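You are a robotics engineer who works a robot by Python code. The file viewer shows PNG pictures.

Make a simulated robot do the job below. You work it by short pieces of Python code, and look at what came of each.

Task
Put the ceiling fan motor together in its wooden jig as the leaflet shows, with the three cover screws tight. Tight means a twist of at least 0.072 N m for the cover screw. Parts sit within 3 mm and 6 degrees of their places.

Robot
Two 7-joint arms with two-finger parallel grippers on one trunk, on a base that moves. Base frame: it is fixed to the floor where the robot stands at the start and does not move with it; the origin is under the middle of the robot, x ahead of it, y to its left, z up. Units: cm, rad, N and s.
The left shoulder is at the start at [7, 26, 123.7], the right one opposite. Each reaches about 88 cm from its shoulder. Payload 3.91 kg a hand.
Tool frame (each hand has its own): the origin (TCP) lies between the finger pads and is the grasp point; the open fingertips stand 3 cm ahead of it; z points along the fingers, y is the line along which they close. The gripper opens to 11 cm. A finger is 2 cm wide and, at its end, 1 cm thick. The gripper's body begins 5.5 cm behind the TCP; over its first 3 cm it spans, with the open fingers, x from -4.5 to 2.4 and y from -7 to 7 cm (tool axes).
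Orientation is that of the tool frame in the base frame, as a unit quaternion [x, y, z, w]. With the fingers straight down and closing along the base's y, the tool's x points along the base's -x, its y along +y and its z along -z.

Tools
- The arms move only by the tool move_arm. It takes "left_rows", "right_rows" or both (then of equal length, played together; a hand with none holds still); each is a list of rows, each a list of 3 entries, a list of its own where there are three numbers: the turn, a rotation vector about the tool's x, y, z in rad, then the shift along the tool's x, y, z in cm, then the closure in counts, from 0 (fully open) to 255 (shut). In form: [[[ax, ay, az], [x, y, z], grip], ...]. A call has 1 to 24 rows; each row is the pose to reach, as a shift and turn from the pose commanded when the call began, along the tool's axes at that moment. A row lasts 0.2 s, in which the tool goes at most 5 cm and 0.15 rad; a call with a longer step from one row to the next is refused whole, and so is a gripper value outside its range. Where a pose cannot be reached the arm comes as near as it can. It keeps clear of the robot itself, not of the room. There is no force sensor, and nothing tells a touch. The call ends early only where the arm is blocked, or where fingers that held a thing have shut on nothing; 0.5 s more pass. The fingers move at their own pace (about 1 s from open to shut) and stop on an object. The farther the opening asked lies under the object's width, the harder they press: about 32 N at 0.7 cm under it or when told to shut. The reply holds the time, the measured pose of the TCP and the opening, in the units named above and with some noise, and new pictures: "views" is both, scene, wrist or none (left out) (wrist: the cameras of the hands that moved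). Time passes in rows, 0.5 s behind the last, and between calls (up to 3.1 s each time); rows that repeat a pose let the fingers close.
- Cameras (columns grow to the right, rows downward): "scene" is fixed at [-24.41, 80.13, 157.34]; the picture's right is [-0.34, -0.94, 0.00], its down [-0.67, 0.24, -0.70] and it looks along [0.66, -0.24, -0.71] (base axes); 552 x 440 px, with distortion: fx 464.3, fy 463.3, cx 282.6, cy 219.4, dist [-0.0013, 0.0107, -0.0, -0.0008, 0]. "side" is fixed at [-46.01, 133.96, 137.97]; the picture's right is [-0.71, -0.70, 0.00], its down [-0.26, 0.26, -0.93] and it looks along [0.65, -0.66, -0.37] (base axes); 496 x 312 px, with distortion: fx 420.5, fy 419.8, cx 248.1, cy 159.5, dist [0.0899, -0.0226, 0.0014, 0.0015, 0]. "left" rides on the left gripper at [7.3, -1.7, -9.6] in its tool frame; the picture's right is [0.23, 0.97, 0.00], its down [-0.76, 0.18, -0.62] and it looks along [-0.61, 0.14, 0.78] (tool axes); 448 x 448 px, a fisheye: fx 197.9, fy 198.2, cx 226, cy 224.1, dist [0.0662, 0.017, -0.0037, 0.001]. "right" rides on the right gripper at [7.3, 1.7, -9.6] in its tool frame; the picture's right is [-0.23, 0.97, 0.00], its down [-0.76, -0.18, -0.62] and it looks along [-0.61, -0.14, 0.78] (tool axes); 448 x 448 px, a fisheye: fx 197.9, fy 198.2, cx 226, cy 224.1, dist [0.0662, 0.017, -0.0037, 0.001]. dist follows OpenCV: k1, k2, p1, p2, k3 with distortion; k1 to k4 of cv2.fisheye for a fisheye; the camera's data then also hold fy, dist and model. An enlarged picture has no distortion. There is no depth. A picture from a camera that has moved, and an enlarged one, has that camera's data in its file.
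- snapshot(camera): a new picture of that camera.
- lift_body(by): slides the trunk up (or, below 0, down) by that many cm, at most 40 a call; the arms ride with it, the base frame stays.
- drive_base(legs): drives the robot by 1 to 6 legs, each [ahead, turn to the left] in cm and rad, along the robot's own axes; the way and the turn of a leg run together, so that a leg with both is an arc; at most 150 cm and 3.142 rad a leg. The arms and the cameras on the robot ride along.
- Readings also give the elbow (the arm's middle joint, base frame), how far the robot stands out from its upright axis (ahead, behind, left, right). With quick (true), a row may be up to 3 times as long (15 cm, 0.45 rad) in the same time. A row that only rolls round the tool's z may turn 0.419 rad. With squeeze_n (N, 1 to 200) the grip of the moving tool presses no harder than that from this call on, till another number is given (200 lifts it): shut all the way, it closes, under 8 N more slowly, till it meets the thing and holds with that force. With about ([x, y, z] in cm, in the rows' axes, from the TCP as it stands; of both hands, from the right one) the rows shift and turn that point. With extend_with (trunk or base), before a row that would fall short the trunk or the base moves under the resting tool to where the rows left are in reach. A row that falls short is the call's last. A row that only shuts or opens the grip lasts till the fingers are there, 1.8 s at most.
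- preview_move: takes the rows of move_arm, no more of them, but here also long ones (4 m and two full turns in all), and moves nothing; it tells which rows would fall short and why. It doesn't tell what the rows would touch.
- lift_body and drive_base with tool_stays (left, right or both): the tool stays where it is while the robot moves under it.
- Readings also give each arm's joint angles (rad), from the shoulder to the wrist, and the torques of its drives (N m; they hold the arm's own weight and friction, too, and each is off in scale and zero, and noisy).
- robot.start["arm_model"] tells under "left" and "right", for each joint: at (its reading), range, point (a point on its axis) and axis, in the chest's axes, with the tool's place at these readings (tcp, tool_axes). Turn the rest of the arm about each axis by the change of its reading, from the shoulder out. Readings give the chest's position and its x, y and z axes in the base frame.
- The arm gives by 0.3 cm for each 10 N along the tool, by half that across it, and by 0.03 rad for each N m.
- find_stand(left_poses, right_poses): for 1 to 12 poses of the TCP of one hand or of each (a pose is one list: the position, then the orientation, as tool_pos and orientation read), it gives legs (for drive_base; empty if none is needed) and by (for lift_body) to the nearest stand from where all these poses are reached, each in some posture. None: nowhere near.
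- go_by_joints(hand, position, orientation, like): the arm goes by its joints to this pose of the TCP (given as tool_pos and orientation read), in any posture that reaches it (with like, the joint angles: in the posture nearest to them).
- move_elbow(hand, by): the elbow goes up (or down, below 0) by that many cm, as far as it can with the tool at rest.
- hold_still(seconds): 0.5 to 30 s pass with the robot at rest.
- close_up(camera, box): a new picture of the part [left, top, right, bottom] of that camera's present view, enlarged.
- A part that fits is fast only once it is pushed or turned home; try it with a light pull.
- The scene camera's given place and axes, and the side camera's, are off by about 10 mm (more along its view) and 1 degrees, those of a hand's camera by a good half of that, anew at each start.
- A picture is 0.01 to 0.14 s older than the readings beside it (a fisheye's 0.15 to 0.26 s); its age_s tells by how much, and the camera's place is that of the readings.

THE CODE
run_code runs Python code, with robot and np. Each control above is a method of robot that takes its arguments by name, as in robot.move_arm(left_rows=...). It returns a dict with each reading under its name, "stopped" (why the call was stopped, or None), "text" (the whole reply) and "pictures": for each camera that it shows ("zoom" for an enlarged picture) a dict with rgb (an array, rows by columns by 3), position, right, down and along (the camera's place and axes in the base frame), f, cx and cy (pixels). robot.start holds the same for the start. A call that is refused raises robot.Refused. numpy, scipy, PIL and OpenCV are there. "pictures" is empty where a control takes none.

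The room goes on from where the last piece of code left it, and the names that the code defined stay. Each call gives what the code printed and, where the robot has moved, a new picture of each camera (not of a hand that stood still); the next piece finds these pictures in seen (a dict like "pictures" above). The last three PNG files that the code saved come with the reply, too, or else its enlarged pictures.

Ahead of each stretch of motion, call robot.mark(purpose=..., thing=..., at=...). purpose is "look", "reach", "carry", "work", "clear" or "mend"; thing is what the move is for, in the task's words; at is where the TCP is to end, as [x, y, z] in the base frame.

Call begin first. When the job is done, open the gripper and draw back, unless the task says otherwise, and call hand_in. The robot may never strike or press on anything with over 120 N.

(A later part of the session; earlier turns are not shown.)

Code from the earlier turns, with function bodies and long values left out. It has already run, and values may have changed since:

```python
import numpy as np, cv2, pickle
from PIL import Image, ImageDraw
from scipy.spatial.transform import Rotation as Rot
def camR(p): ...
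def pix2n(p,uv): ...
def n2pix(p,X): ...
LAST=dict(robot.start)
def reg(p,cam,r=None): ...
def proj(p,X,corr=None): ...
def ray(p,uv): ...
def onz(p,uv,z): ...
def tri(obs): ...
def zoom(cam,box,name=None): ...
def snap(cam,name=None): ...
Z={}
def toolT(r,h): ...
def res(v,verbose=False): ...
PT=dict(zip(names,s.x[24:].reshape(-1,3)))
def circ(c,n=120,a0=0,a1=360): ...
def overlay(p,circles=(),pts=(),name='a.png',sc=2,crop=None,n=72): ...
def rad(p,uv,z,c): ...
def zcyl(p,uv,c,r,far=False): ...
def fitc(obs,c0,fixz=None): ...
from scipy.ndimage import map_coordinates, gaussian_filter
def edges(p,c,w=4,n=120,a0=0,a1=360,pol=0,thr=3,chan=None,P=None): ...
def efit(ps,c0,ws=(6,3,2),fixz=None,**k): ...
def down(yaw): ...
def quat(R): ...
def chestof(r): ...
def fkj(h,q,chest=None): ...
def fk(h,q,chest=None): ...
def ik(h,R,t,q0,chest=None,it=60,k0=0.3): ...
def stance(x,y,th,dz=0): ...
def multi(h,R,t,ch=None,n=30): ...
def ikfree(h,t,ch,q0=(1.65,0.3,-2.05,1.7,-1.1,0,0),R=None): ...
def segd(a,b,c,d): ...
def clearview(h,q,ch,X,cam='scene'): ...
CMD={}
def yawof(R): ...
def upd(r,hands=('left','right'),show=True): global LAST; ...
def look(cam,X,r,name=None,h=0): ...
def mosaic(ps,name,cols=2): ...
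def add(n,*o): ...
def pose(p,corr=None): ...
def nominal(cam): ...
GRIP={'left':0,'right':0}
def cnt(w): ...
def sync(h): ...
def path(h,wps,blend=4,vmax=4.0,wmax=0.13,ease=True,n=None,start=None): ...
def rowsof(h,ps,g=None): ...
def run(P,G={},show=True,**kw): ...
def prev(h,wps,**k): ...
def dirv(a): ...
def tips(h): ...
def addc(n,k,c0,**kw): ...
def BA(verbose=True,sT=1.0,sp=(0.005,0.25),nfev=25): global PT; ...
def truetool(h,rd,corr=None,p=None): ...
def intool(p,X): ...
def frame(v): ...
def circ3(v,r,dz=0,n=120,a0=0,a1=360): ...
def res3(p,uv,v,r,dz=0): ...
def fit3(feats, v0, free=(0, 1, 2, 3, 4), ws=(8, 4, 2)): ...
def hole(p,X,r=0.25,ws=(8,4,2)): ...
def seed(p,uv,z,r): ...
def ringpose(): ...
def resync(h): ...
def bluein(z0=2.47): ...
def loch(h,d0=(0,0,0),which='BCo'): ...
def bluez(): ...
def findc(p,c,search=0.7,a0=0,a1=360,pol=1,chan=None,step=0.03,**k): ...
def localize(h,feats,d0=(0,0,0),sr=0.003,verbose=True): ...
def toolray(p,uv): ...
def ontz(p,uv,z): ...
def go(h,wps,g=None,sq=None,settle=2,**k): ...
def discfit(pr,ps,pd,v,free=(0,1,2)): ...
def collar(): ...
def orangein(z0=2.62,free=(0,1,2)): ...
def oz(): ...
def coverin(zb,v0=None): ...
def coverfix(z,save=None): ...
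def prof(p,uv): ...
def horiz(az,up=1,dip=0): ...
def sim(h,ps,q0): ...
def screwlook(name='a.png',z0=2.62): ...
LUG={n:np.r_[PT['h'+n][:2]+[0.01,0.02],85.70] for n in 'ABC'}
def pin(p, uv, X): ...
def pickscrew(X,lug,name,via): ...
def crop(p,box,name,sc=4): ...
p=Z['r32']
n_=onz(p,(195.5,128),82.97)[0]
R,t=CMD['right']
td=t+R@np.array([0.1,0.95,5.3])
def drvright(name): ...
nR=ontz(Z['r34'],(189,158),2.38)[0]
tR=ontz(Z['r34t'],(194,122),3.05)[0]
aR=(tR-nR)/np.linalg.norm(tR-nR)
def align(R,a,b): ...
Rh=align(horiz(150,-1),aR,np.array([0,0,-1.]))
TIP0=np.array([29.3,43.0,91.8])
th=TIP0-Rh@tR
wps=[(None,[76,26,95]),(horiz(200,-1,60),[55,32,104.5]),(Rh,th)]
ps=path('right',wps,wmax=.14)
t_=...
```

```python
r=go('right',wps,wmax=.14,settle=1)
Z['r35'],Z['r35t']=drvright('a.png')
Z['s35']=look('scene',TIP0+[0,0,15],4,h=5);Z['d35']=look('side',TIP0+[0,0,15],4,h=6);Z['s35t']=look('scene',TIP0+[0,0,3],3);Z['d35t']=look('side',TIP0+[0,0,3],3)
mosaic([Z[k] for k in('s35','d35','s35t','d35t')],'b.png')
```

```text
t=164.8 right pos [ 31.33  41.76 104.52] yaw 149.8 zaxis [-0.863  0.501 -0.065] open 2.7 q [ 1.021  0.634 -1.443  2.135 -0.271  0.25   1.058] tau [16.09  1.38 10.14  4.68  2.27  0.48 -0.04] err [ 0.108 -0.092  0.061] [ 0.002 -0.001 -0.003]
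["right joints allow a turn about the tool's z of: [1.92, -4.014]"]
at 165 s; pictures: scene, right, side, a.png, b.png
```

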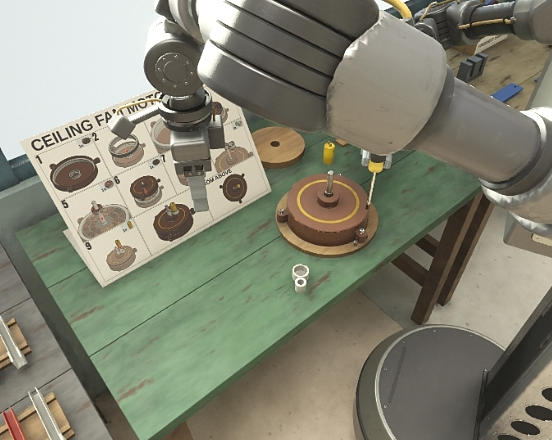

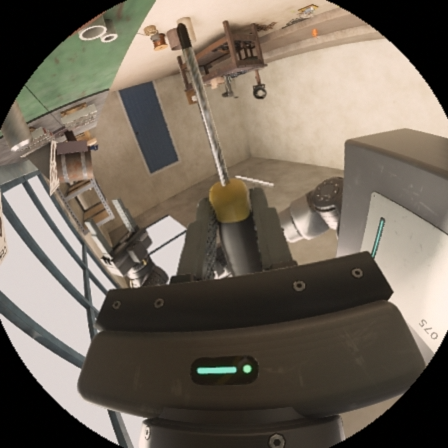

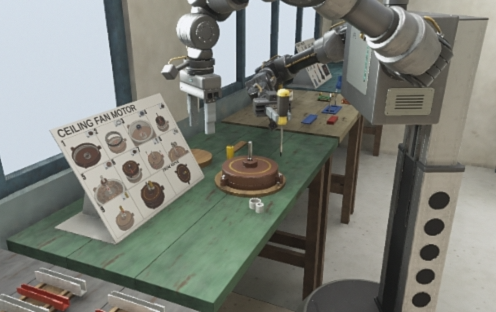

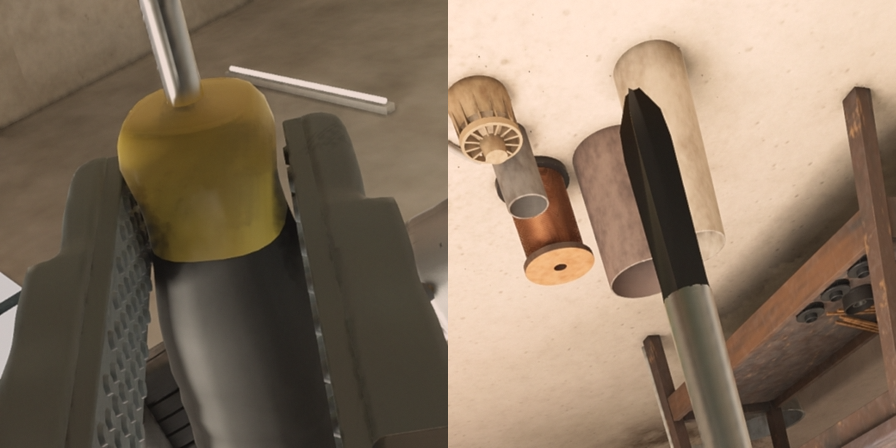

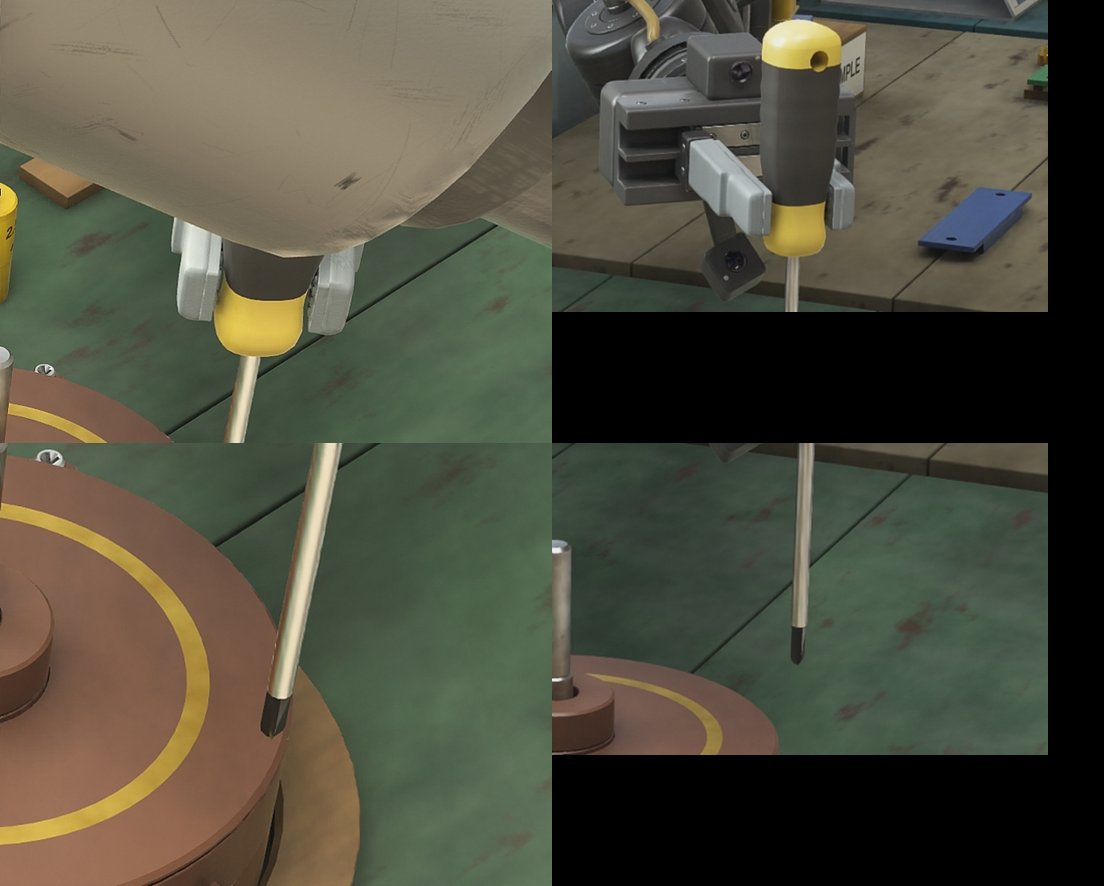

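```python
T1,e=tri([(Z['s35t'],(271,294)),(Z['d35t'],(245,221))]);print(T1,e,tri([(Z['s35t'],(271,294)),(Z['d35t'],(245,221)),(Z['r35t'],(186,88))]))
print(ontz(Z['r35t'],(186,88),3.05),zcyl(Z['d35'],[(251,24)],T1,0.001),proj(Z['d35'],[T1+[0,0,21],T1+[0,0,10.4]]))
g0=np.array([T1[0],T1[1],T1[2]+21-2.8])
robot.mark(purpose='reach',thing='screwdriver',at=[float(x) for x in g0])
wps=[(down(-120),g0+9*dirv(60)+[0,0,.7]),(None,g0)]
prev('left',wps)
```

```text
[29.562 42.629 91.843] [0.0024357588318753755, 0.0024357588318547063] (array([29.33 , 42.86 , 92.072]), [0.08479717992629297, 0.10119040956091191, 0.053449227489028785])
[[12.499 -0.143  3.05 ]] [112.375] [[249.633  13.168]
 [240.584 250.001]]
10 rows: every row is in reach
at 165 s; pictures: scene, side
```

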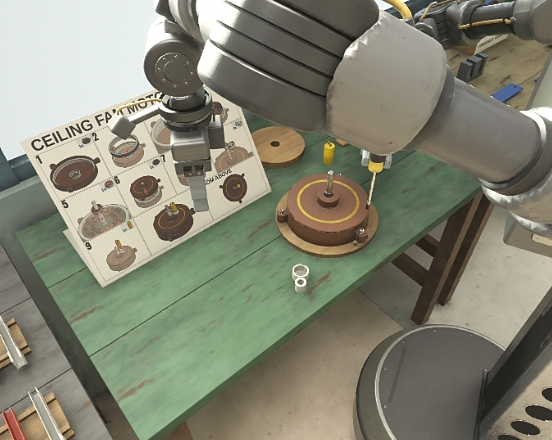

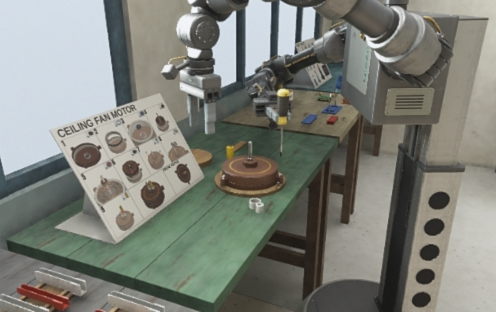

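```python
g0=np.array([29.45,42.85,109.9])
r=go('left',[(down(-120),g0+9*dirv(60)+[0,0,.7]),(None,g0+1.5*dirv(60)),(None,g0)],g=cnt(6.5),vmax=3.2)
R,t=toolT(LAST,'left')
Z['l36']=look('left',t+R@[0,0,2],2.5,h=4);Z['l36t']=look('left',t+R@[0,0,16],1.5,h=2)
Z['s36']=look('scene',TIP0+[0,0,15],4,h=5);Z['d36']=look('side',TIP0+[0,0,15],4,h=6);Z['s36t']=look('scene',TIP0+[0,0,3],3);Z['d36t']=look('side',TIP0+[0,0,3],3)
Z['r36'],Z['r36t']=drvright('c.png')
mosaic([Z[k] for k in('l36','l36t')],'a.png');mosaic([Z[k] for k in('s36','d36','s36t','d36t')],'b.png')
```

```text
t=167.8 left pos [ 29.37  42.79 110.  ] yaw -119.8 zaxis [-0.001  0.002 -1.   ] open 6.46 q [ 2.164  0.126 -1.742  2.26  -1.115  0.393  0.843] tau [15.12  2.46  5.31 -3.29  0.02  0.03  0.06] err [-0.08 -0.06  0.1 ] [0.002 0.001 0.003]
["left joints allow a turn about the tool's z of: [3.84, -2.094]"]
at 168 s; pictures: scene, left, side, c.png, a.png, b.png
```

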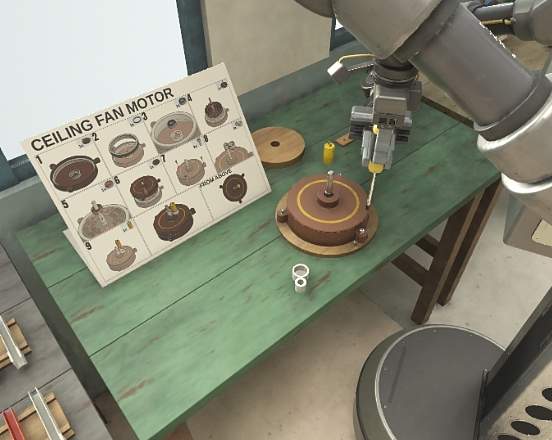

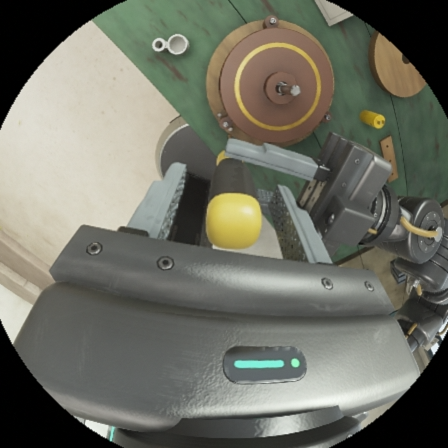

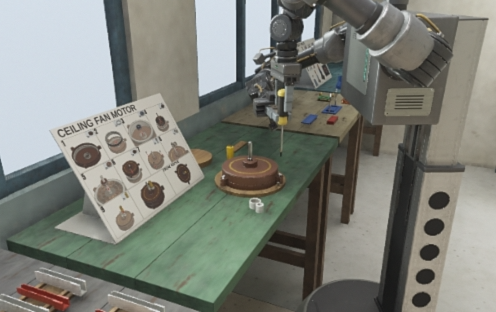

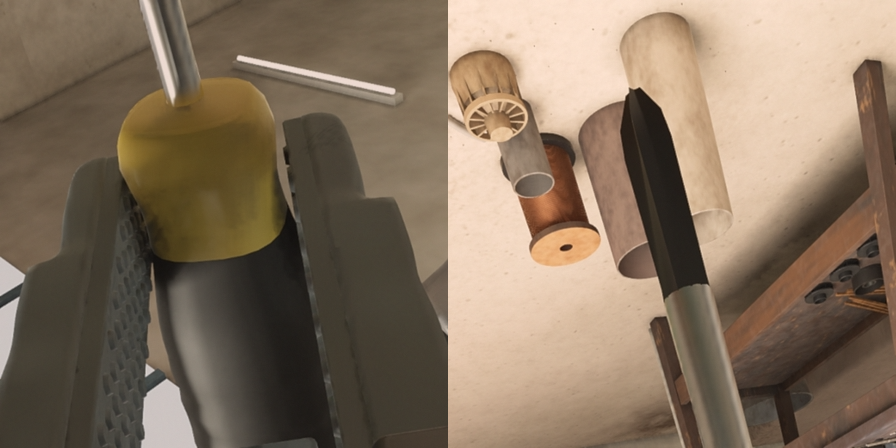

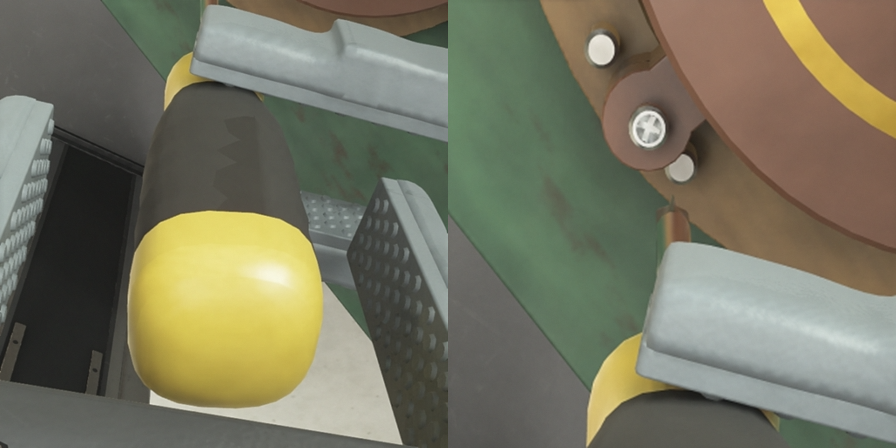

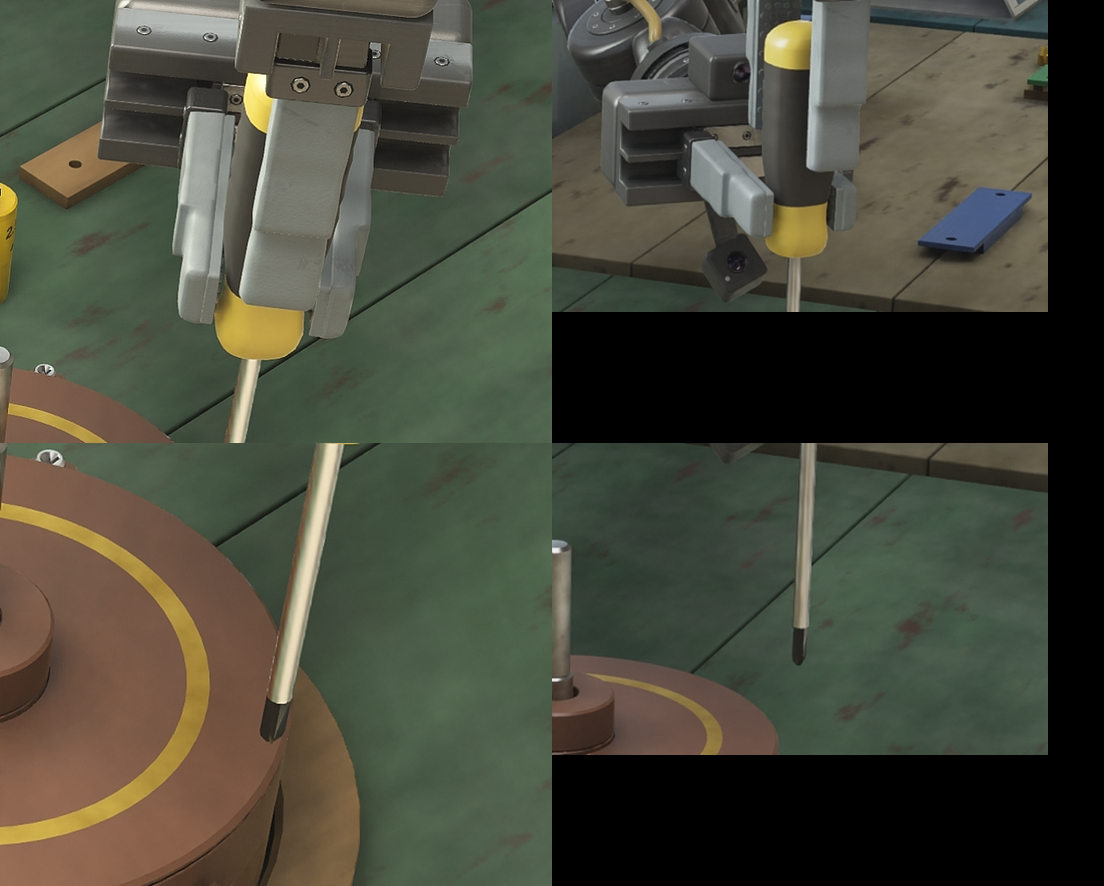

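```python
def onty(p,uv,y,h='left'):
    R,t=toolT(p['read'],h); o,d=ray(p,uv); o=(o-t)@R; d=d@R; return o+d*((y-o[1])/d[:,1])[:,None]
print('finger tip',onty(Z['s36'],[(240,297),(320,302)],-4.2),'screws',onty(Z['s36'],[(301,86),(344,90)],-4.9))
print('handle top',onty(Z['s36'],[(246,103),(362,113)],0),'collar',onty(Z['s36'],[(216,322),(303,330)],0),'tip',onty(Z['s36t'],(271,299),0))
print('side: finger',onty(Z['d36'],[(258,166),(306,166)],-4.2),'collar',onty(Z['d36'],[(214,238),(275,240)],0),'tip',onty(Z['d36t'],(247,222),0))
print('left cam tip',ontz(Z['l36t'],(225,212),17.7),'handle',ontz(Z['l36'],[(128,296),(322,296)],-1.4))
```

```text
finger tip [[ 0.922 -4.2    2.753]
 [-1.282 -4.2    2.598]] screws [[ 0.441 -4.9   -4.917]
 [-0.658 -4.9   -4.937]]
handle top [[ 1.464  0.    -0.819]
 [-1.762  0.    -0.908]] collar [[ 1.188  0.     7.165]
 [-1.416  0.     7.076]] tip [[-0.061  0.    18.053]]
side: finger [[ 0.972 -4.2    2.698]
 [-1.197 -4.2    2.837]] collar [[ 1.313  0.     7.031]
 [-1.562  0.     7.329]] tip [[-0.044  0.    18.093]]
left cam tip [[ 0.145  0.104 17.7  ]] handle [[ 0.161 -1.417 -1.4  ]
 [ 0.846  1.448 -1.4  ]]
at 168 s; pictures: none, as the robot has not moved
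```

```python
HAND_L=(CMD['left'][0].copy(),CMD['left'][1].copy()); HAND_R=(CMD['right'][0].copy(),CMD['right'][1].copy())
r=run({'left':[CMD['left']]*2},{'left':[cnt(4),255]})
if 2.3<LAST['left_opening']<3.6:
    robot.mark(purpose='clear',thing='screwdriver',at=[49,25,105])
    r=run({'right':[CMD['right']]},{'right':[cnt(5.5)]},show=False)
    r=go('right',[(None,th-7*Rh[:,2]),(None,[49,25,105])],settle=0)
    R,t=toolT(LAST,'left')
    Z['l37']=look('left',t+R@[0,0,2],2.5,h=4);Z['l37t']=look('left',t+R@[0,0,19],1.2)
    Z['s37t']=look('scene',TIP0+[0,0,-2],3);Z['d37t']=look('side',TIP0+[0,0,-2],3);Z['r37t']=look('right',TIP0,2)
    mosaic([Z[k] for k in('l37','l37t','s37t','d37t','r37t')],'a.png',3)
```

```text
t=169.0 left pos [ 29.41  42.85 109.95] yaw -119.7 zaxis [-0.001 -0.003 -1.   ] open 2.89 q [ 2.162  0.129 -1.744  2.258 -1.114  0.391  0.84 ] tau [15.21  2.77  4.77 -2.21 -0.52  0.15  0.11] err [-0.04  0.    0.05] [-0.003  0.001  0.004]
["left joints allow a turn about the tool's z of: [3.84, -2.094]"]
["right joints allow a turn about the tool's z of: [1.92, -4.014]"]
t=172.1 right pos [ 49.    24.75 105.19] yaw 149.8 zaxis [-0.863  0.502 -0.064] open 5.52 q [ 1.007  1.253 -1.396  2.11  -0.325  0.885  0.937] tau [10.98  6.99  9.75  3.2   1.53  0.54  0.07] err [ 0.   -0.25  0.19] [ 0.005 -0.002 -0.003]
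["right joints allow a turn about the tool's z of: [2.094, -3.84]"]
at 172 s; pictures: scene, right, left, side, a.png
```

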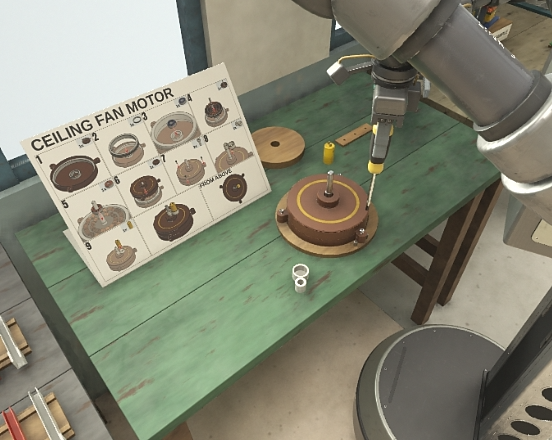

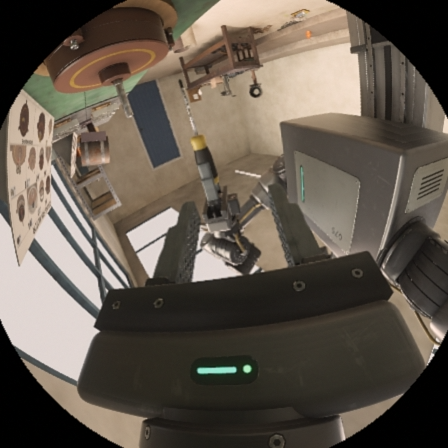

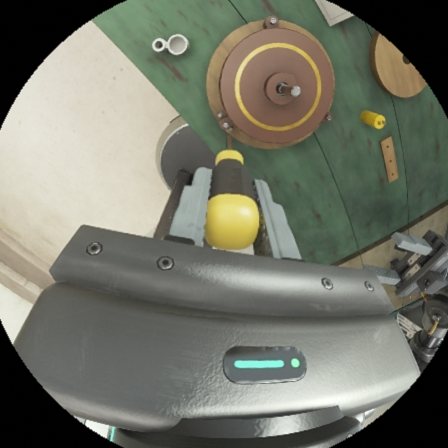

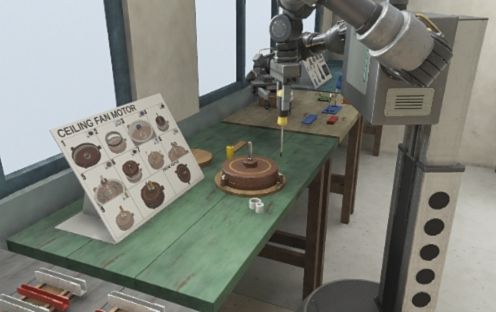

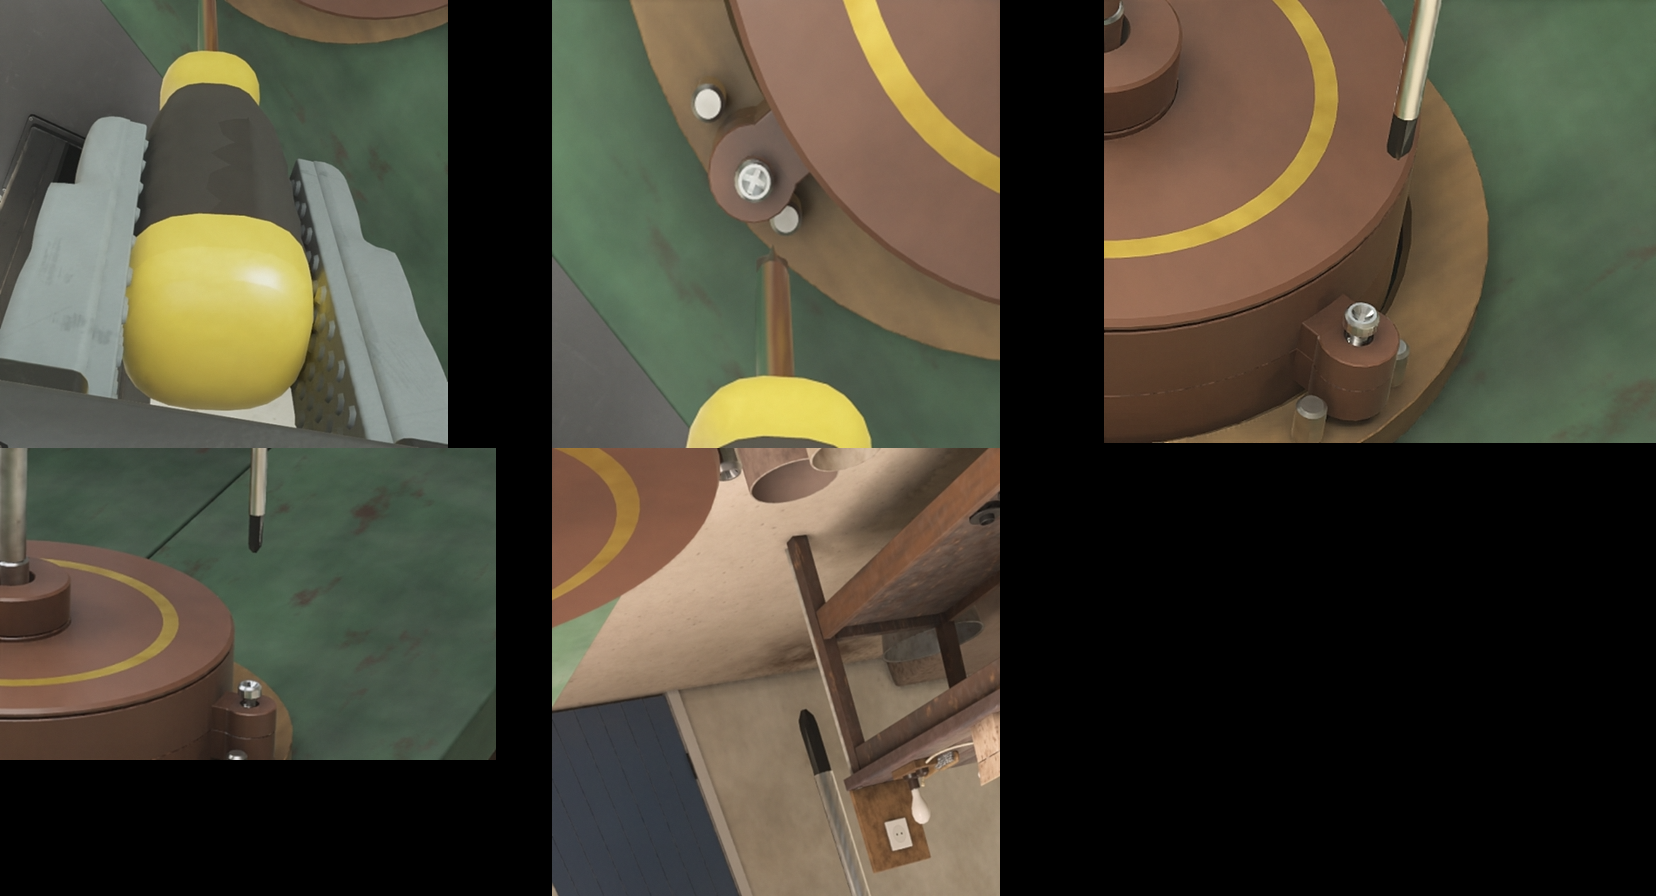

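```python
def rect(p,X,r=0.7,n=440,gain=1):
    s=np.linspace(-r,r,n); xx,yy=np.meshgrid(s,-s); uv=proj(p,np.c_[X[0]+xx.ravel(),X[1]+yy.ravel(),np.full(n*n,X[2])]).astype(np.float32)
    im=cv2.remap(p['rgb'],uv[:,0].reshape(n,n),uv[:,1].reshape(n,n),cv2.INTER_CUBIC); return {'rgb':np.clip(im*float(gain),0,255).astype(np.uint8)}
def crossang(p,X,r0=.1,r1=.24):
    a=np.radians(np.arange(0,360,3)); g=p['rgb'].astype(float).mean(2); f=0
    for r_ in np.linspace(r0,r1,6):
        uv=proj(p,np.c_[X[0]+r_*np.cos(a),X[1]+r_*np.sin(a),np.full(len(a),X[2])]); f=f+map_coordinates(g,[uv[:,1],uv[:,0]],order=1)/6
    c=(f*np.exp(4j*a)).mean(); return round(np.degrees(np.angle(c))/4,1),round(abs(c),1)
p=Z['l37t']
SA,e=tri([(Z['s37t'],(257.5,314)),(Z['d37t'],(250,238))]); print('screw A top',SA,e,zcyl(Z['s37t'],[(257.5,314)],LUG['A'],.001),zcyl(Z['d37t'],[(250,238)],LUG['A'],.001))
SA=np.r_[LUG['A'][:2],86.6]; pin(p,(201.5,181),SA)
T1,e=tri([(Z['s37t'],(294,158)),(Z['d37t'],(255,105)),(p,(221,260))]);print(T1,e,intool(p,T1),truetool('left',LAST,p=p))
print(crossang(p,SA-[0,0,.1]))
mosaic([rect(p,SA),rect(p,T1+[0,0,.5],gain=1.8),rect(Z['r31A'],truetool('right',Z['r31A']['read'],p=Z['r31A'])[1]*0+[29.107,43.262,86.409]),{'rgb':np.clip(Z['r36t']['rgb']*3.,0,255).astype(np.uint8)}],'a.png')
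```

```text
screw A top [29.091 43.097 86.473] [0.023082237958173456, 0.02308223795818095] [86.616] [86.516]
[29.334 42.748 91.801] [0.02349267237486237, 0.024397149799841165, 0.044814744952879355] [ 0.069  0.074 18.13 ] (array([[ 0.494,  0.869, -0.003],
       [ 0.869, -0.494,  0.001],
       [-0.001, -0.003, -1.   ]]), array([ 29.291,  42.712, 109.932]))
(np.float64(-38.2), np.float64(11.3))
at 172 s; pictures: a.png
```

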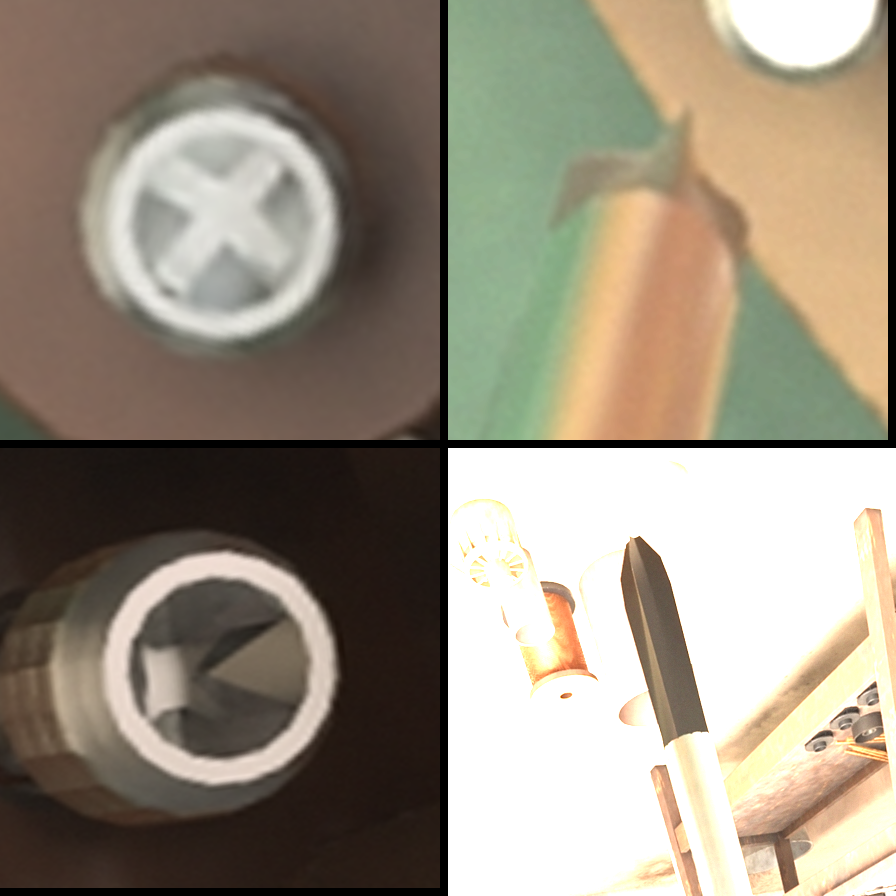

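```python
TIPL=intool(p,T1); print(TIPL)
R,t=CMD['left']; off=truetool('left',LAST,p=p)[1]-t; print(off)
R1=down(-38.3); t1=SA+[0,0,.3]-R1@TIPL-off*.6
robot.mark(purpose='carry',thing='screwdriver to cover screw (front)',at=[float(x) for x in t1])
r=go('left',[(R1,t1)],wmax=.145)
def tiplook(lug,name='a.png',z=86.8):
    X=np.r_[LUG[lug][:2],z]; out={}
    for cam in('left','scene','side','right'):
        try: out[cam]=look(cam,X,.6 if cam!='right' else .3)
        except robot.Refused: pass
    ims=[]
    for cam,q in out.items():
        u,v=np.round(proj(q,X)[0]).astype(int); q['o']=(u-56,v-56)
        ims.append({'rgb':np.array(Image.fromarray(q['rgb']).crop((u-56,v-56,u+56,v+56)).resize((448,448),Image.BICUBIC))})
    mosaic(ims,name); return out
def un(q,u,v): return (q['o'][0]+(u%448+.5)/4-.5,q['o'][1]+(v%448+.5)/4-.5)
Q=tiplook('A')
```

```text
[ 0.069  0.074 18.13 ]
[-0.159 -0.138  0.032]
t=175.0 left pos [ 29.21  43.15 104.94] yaw -38.3 zaxis [-0.003 -0.001 -1.   ] open 2.89 q [ 2.046  0.101 -1.805  2.276 -1.124  0.246  2.265] tau [17.03  2.34  5.97 -2.37 -0.02  0.06  0.06] err [ 0.084 -0.033 -0.071] [-0.001  0.003  0.   ]
["left joints allow a turn about the tool's z of: [5.236, -0.698]"]
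at 175 s; pictures: scene, left, side, a.png
```

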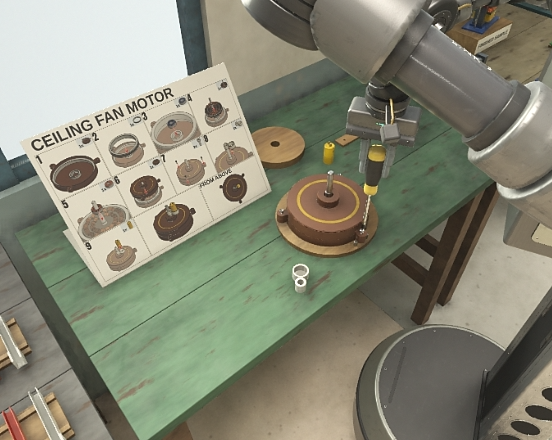

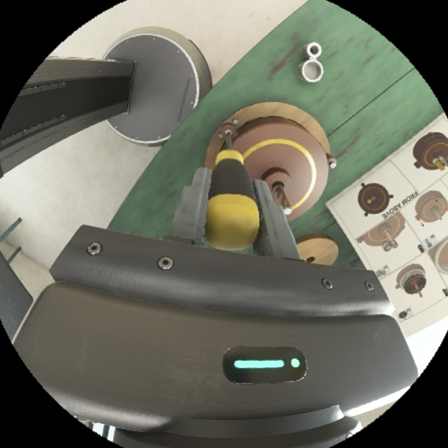

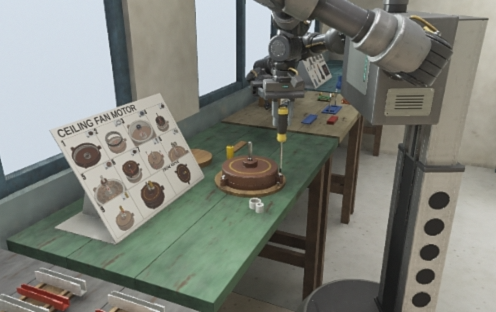

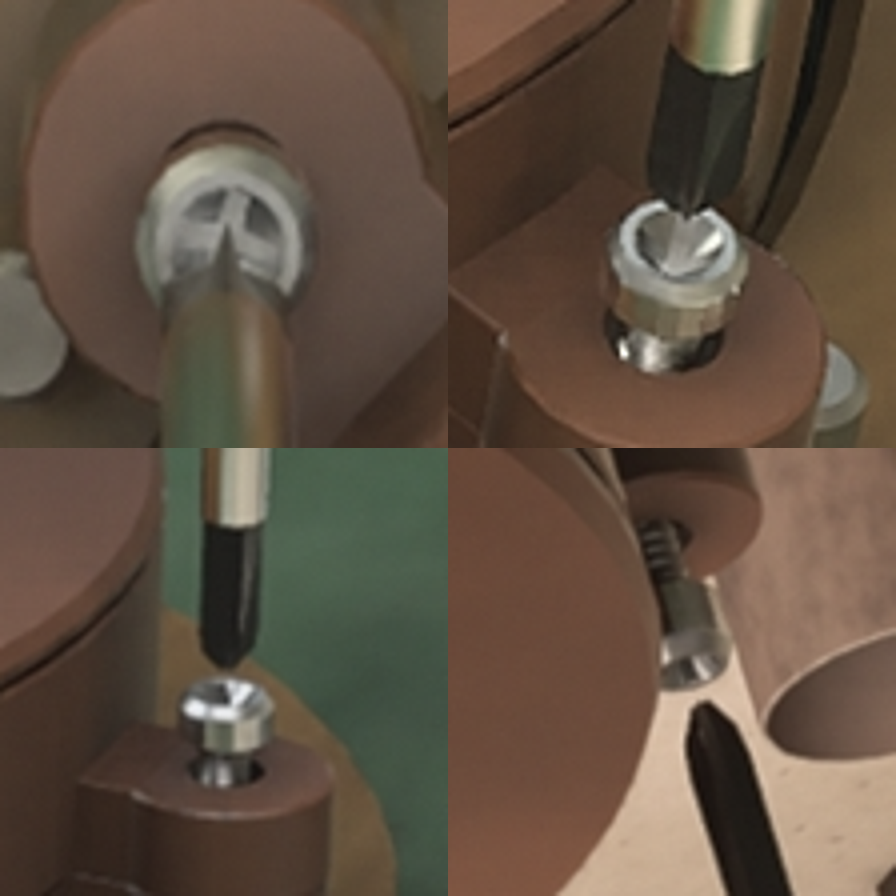

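```python
robot.mark(purpose='work',thing='cover screw (front)',at=[29.1,43.2,104.2])
R,t=CMD['left']; ta=t+R@np.array([0.04,0,0])
r=run({'left':[(R,ta-[0,0,z]) for z in(.35,.7,.85,.85)]})
Q=tiplook('A','a.png',86.4)
YAW=-38.3
def turnrows(deg,dz=0,step=23.5):
    global YAW
    R,t=CMD['left']; n=int(np.ceil(abs(deg)/step)); ps=[(down(YAW+deg*(i+1)/n),t+[0,0,dz*(i+1)/n]) for i in range(n)]; YAW+=deg; return ps
ps=turnrows(-90); r=run({'left':ps+ps[-1:]})
Q=tiplook('A','b.png',86.4)
```

```text
t=175.9 left pos [ 29.24  42.96 104.4 ] yaw -38.3 zaxis [ 0.  0. -1.] open 2.89 q [ 2.033  0.099 -1.812  2.278 -1.126  0.229  2.264] tau [14.25  0.78  3.88 -1.58  0.03  0.02  0.11] err [ 0.146 -0.248  0.239] [0. 0. 0.]
["left joints allow a turn about the tool's z of: [5.236, -0.698]"]
t=177.4 left pos [ 29.11  43.09 104.53] yaw -128.6 zaxis [-0.002  0.004 -1.   ] open 2.89 q [ 2.042  0.094 -1.826  2.278 -1.114  0.23   0.693] tau [15.04  1.08  4.51 -1.83  0.1  -0.06  0.08] err [ 0.016 -0.118  0.369] [ 0.004  0.002 -0.005]
["left joints allow a turn about the tool's z of: [3.665, -2.269]"]
at 177 s; pictures: scene, left, side, a.png, b.png
```

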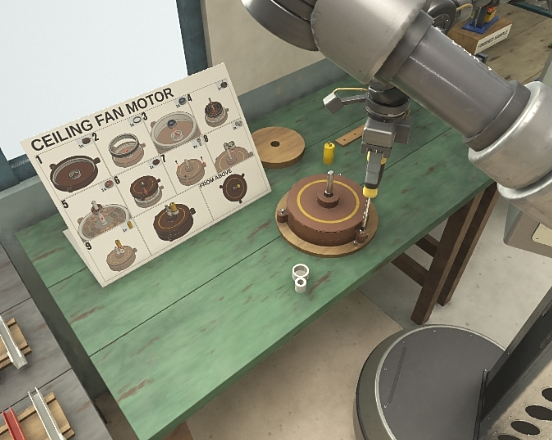

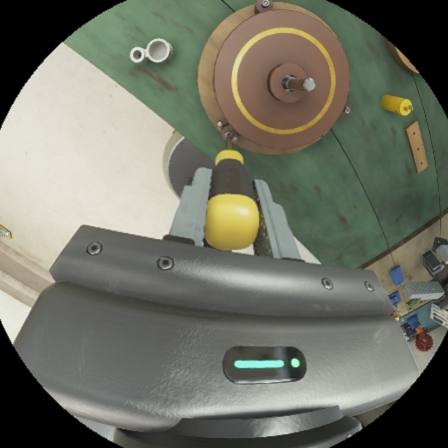

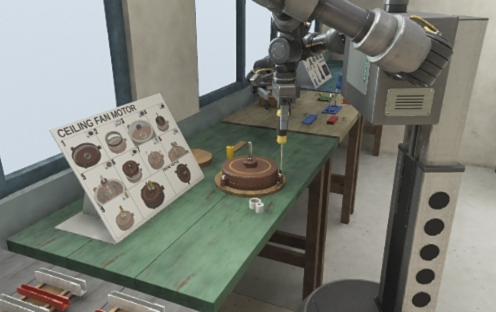

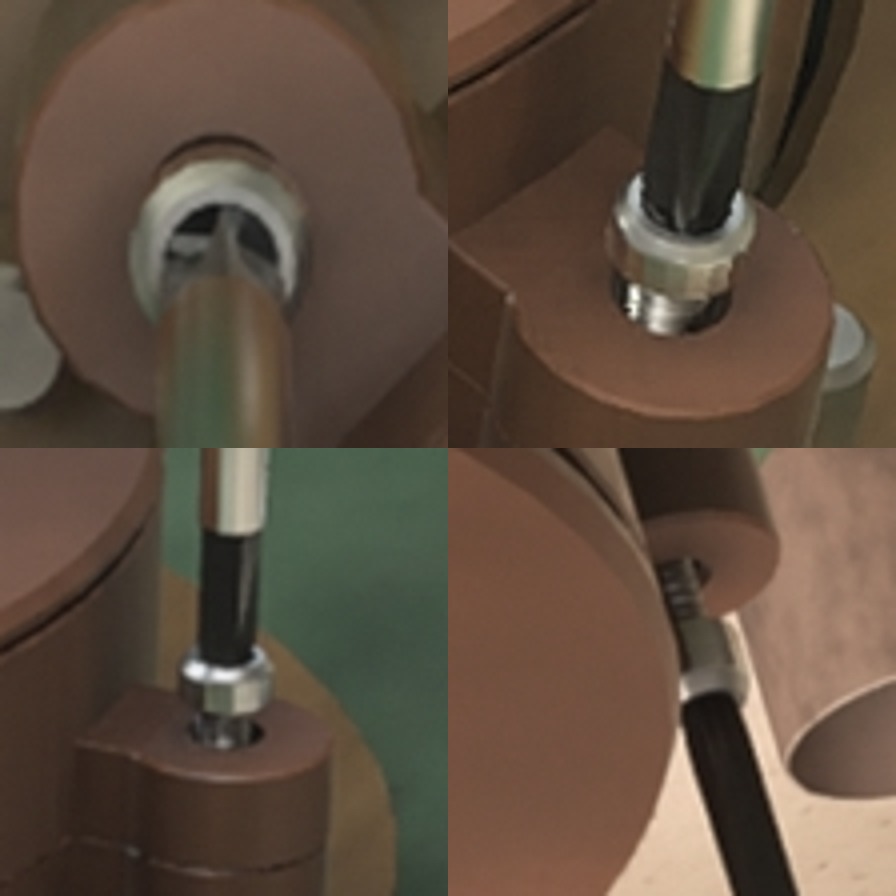

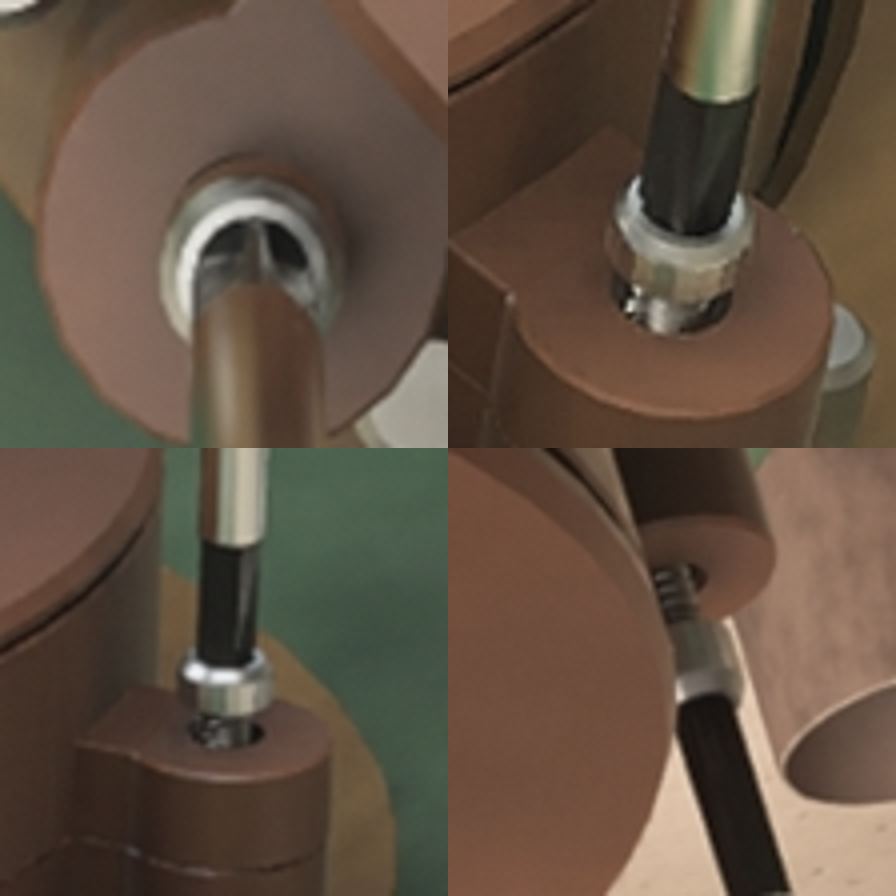

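```python
Q0=Q
def headprof(p,lug):
    o=pose(p)[1]-LUG[lug]; az=np.degrees(np.arctan2(o[1],o[0])); zs=np.arange(85.6,86.9,.01); out=[]
    for a in np.linspace(-60,60,61):
        uv=proj(p,np.c_[np.tile(LUG[lug][:2]+.45*dirv(az+a)[:2],(len(zs),1)),zs]); out.append([map_coordinates(p['rgb'][...,k].astype(float),[uv[:,1],uv[:,0]],order=3) for k in range(3)])
    return zs,np.clip(np.array(out).transpose(2,0,1),0,255)
def headz(p,lug):
    zs,im=headprof(p,lug); g=im[:,8:-8,1:].mean((1,2)); d=np.gradient(gaussian_filter(g,2)); return zs,g,d
ps=turnrows(-195); r=run({'left':ps+ps[-1:]})
Q=tiplook('A','b.png',86.4)
ims=[{'rgb':cv2.resize(headprof(q[c],'A')[1][::-1].astype(np.uint8),None,fx=4,fy=4)} for c in('scene','side') for q in(Q0,Q)]; mosaic(ims,'a.png',4)
try: print(robot.preview_move(left_rows=[[[0,0,-0.41],[0,0,-0.3],255]])['text'])
except robot.Refused as e: print(e)
```

```text
t=179.8 left pos [ 29.16  43.11 104.49] yaw 36.5 zaxis [ 0.004  0.001 -1.   ] open 2.89 q [ 2.063  0.089 -1.854  2.283 -1.077  0.218 -2.707] tau [15.13  1.77  4.81 -1.27  0.13  0.23  0.13] err [ 0.066 -0.098  0.329] [ 0.001 -0.004 -0.004]
["left joints allow a turn about the tool's z of: [0.175, -5.585]"]
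every row is in reach
at 180 s; pictures: scene, left, side, b.png, a.png
```

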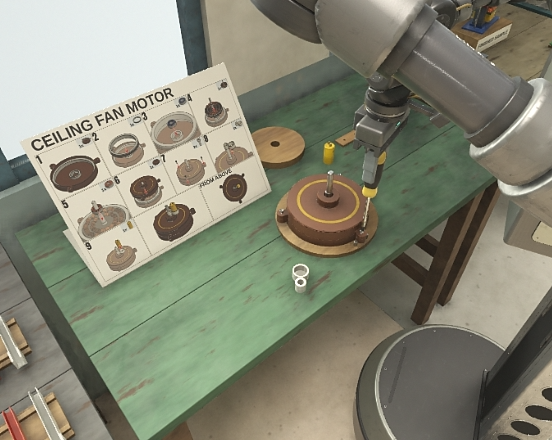

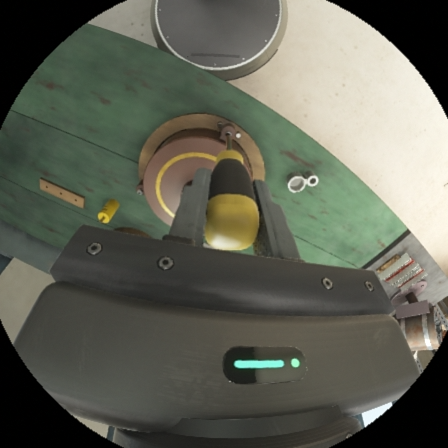

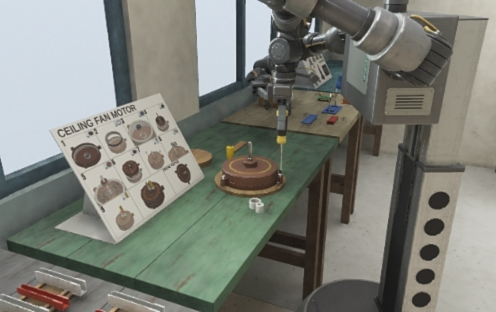

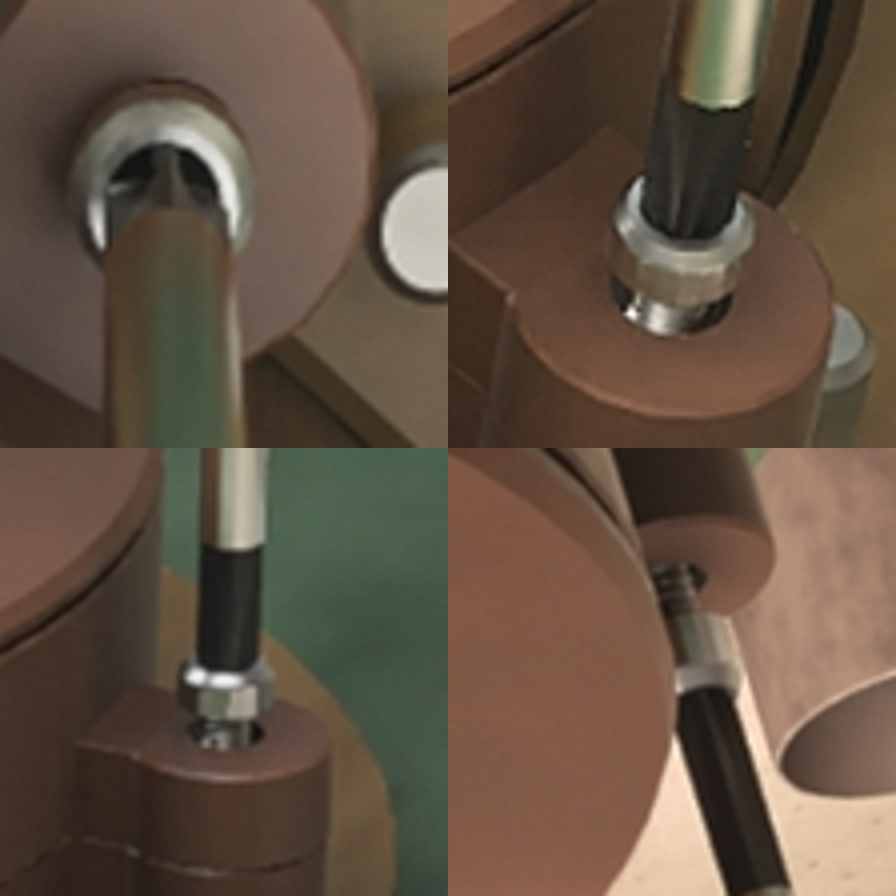

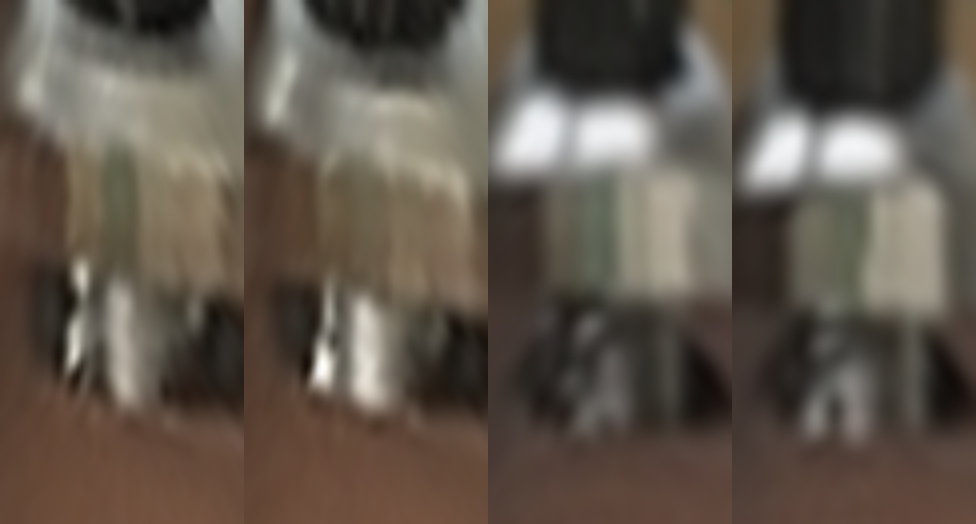

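```python
REF={'A':{c:headz(Q[c],'A')[1] for c in('scene','side')}}
def sink(lug,Q):
    out=[]
    for c in REF[lug]:
        zs,g,d=headz(Q[c],lug); r0=REF[lug][c]; m=(zs>86.15)&(zs<86.85); i=np.where(m)[0]
        sc=[np.corrcoef(r0[i],g[np.clip(i-k,0,len(g)-1)])[0,1] for k in range(-3,55)]; out.append(((np.argmax(sc)-3)/100,round(max(sc),2)))
    return np.array(out).tolist()
def rewind(deg=274,lift=1.15,extra=0.03):
    global YAW
    R,t=CMD['left']; n=int(np.ceil(deg/23.5)); ps=[(R,t+[0,0,lift*.6]),(R,t+[0,0,lift])]
    ps+=[(down(YAW+deg*(i+1)/n),t+[0,0,lift]) for i in range(n)]; YAW+=deg
    ps+=[(down(YAW),t+[0,0,lift*.4]),(down(YAW),t-[0,0,extra])]
    return run({'left':ps},show=False)
def stroke(deg=274,dz=0.0,settle=0):
    ps=turnrows(-deg,-dz); return run({'left':ps+ps[-1:]*settle},show=False)
def status(lug,name='a.png',z=86.3):
    Q=tiplook(lug,name,z); R,t=toolT(LAST,'left'); tau=LAST['left_joint torques']
    print(f"t={LAST['clock']} YAW {YAW:.0f} lag {(yawof(R)-YAW+180)%360-180:.1f} q7 {LAST['left_joint angles'][6]} z {t[2]} err {t-CMD['left'][1]} tau1 {tau[0]} tau567 {tau[4:]}",sink(lug,Q) if lug in REF else ''); return Q
import builtins
def run(P,G={},show=True,**kw):
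    n=max(len(p) for p in P.values()); P={h:list(p)+[p[-1]]*(n-len(p)) for h,p in P.items()}
    G={h:(lambda g:[g]*n if np.isscalar(g) else list(g)+[g[-1]]*(n-len(g)))(G.get(h,GRIP[h])) for h in P}
    k=int(np.ceil(n/24)); cuts=np.linspace(0,n,k+1).round().astype(int)
    for a,b in zip(cuts[:-1],cuts[1:]):
        r=robot.move_arm(**{h+'_rows':rowsof(h,P[h][a:b],G[h][a:b]) for h in P},**kw)
        for h in P: CMD[h]=P[h][b-1]; GRIP[h]=G[h][b-1]
        upd(r,tuple(P),bool(r['stopped']) or(show and b==n))
        extra=[l for l in r['text'].split('\n') if not l.startswith(('clock','left_','right_','trunk travel','robot x','stands out','chest ')) and 'joints allow' not in l]
        if extra: print(extra)
        if r['stopped']: raise RuntimeError(r['stopped'])
    return r
rewind(extra=.06); status('A','a.png'); stroke(); Q=status('A','b.png')
```

```text
t=183.5 YAW -49 lag -0.1 q7 2.07 z 104.49 err [ 0.016 -0.078  0.389] tau1 15.05 tau567 [-0.35, -0.25, 0.15] [[0.01, 0.99], [0.0, 1.0]]
t=186.3 YAW -323 lag 0.0 q7 -2.702 z 104.18 err [ 0.066 -0.128  0.079] tau1 14.88 tau567 [-0.23, 0.32, 0.1] [[0.05, 0.98], [0.06, 0.98]]
at 186 s; pictures: scene, side, a.png, b.png
```

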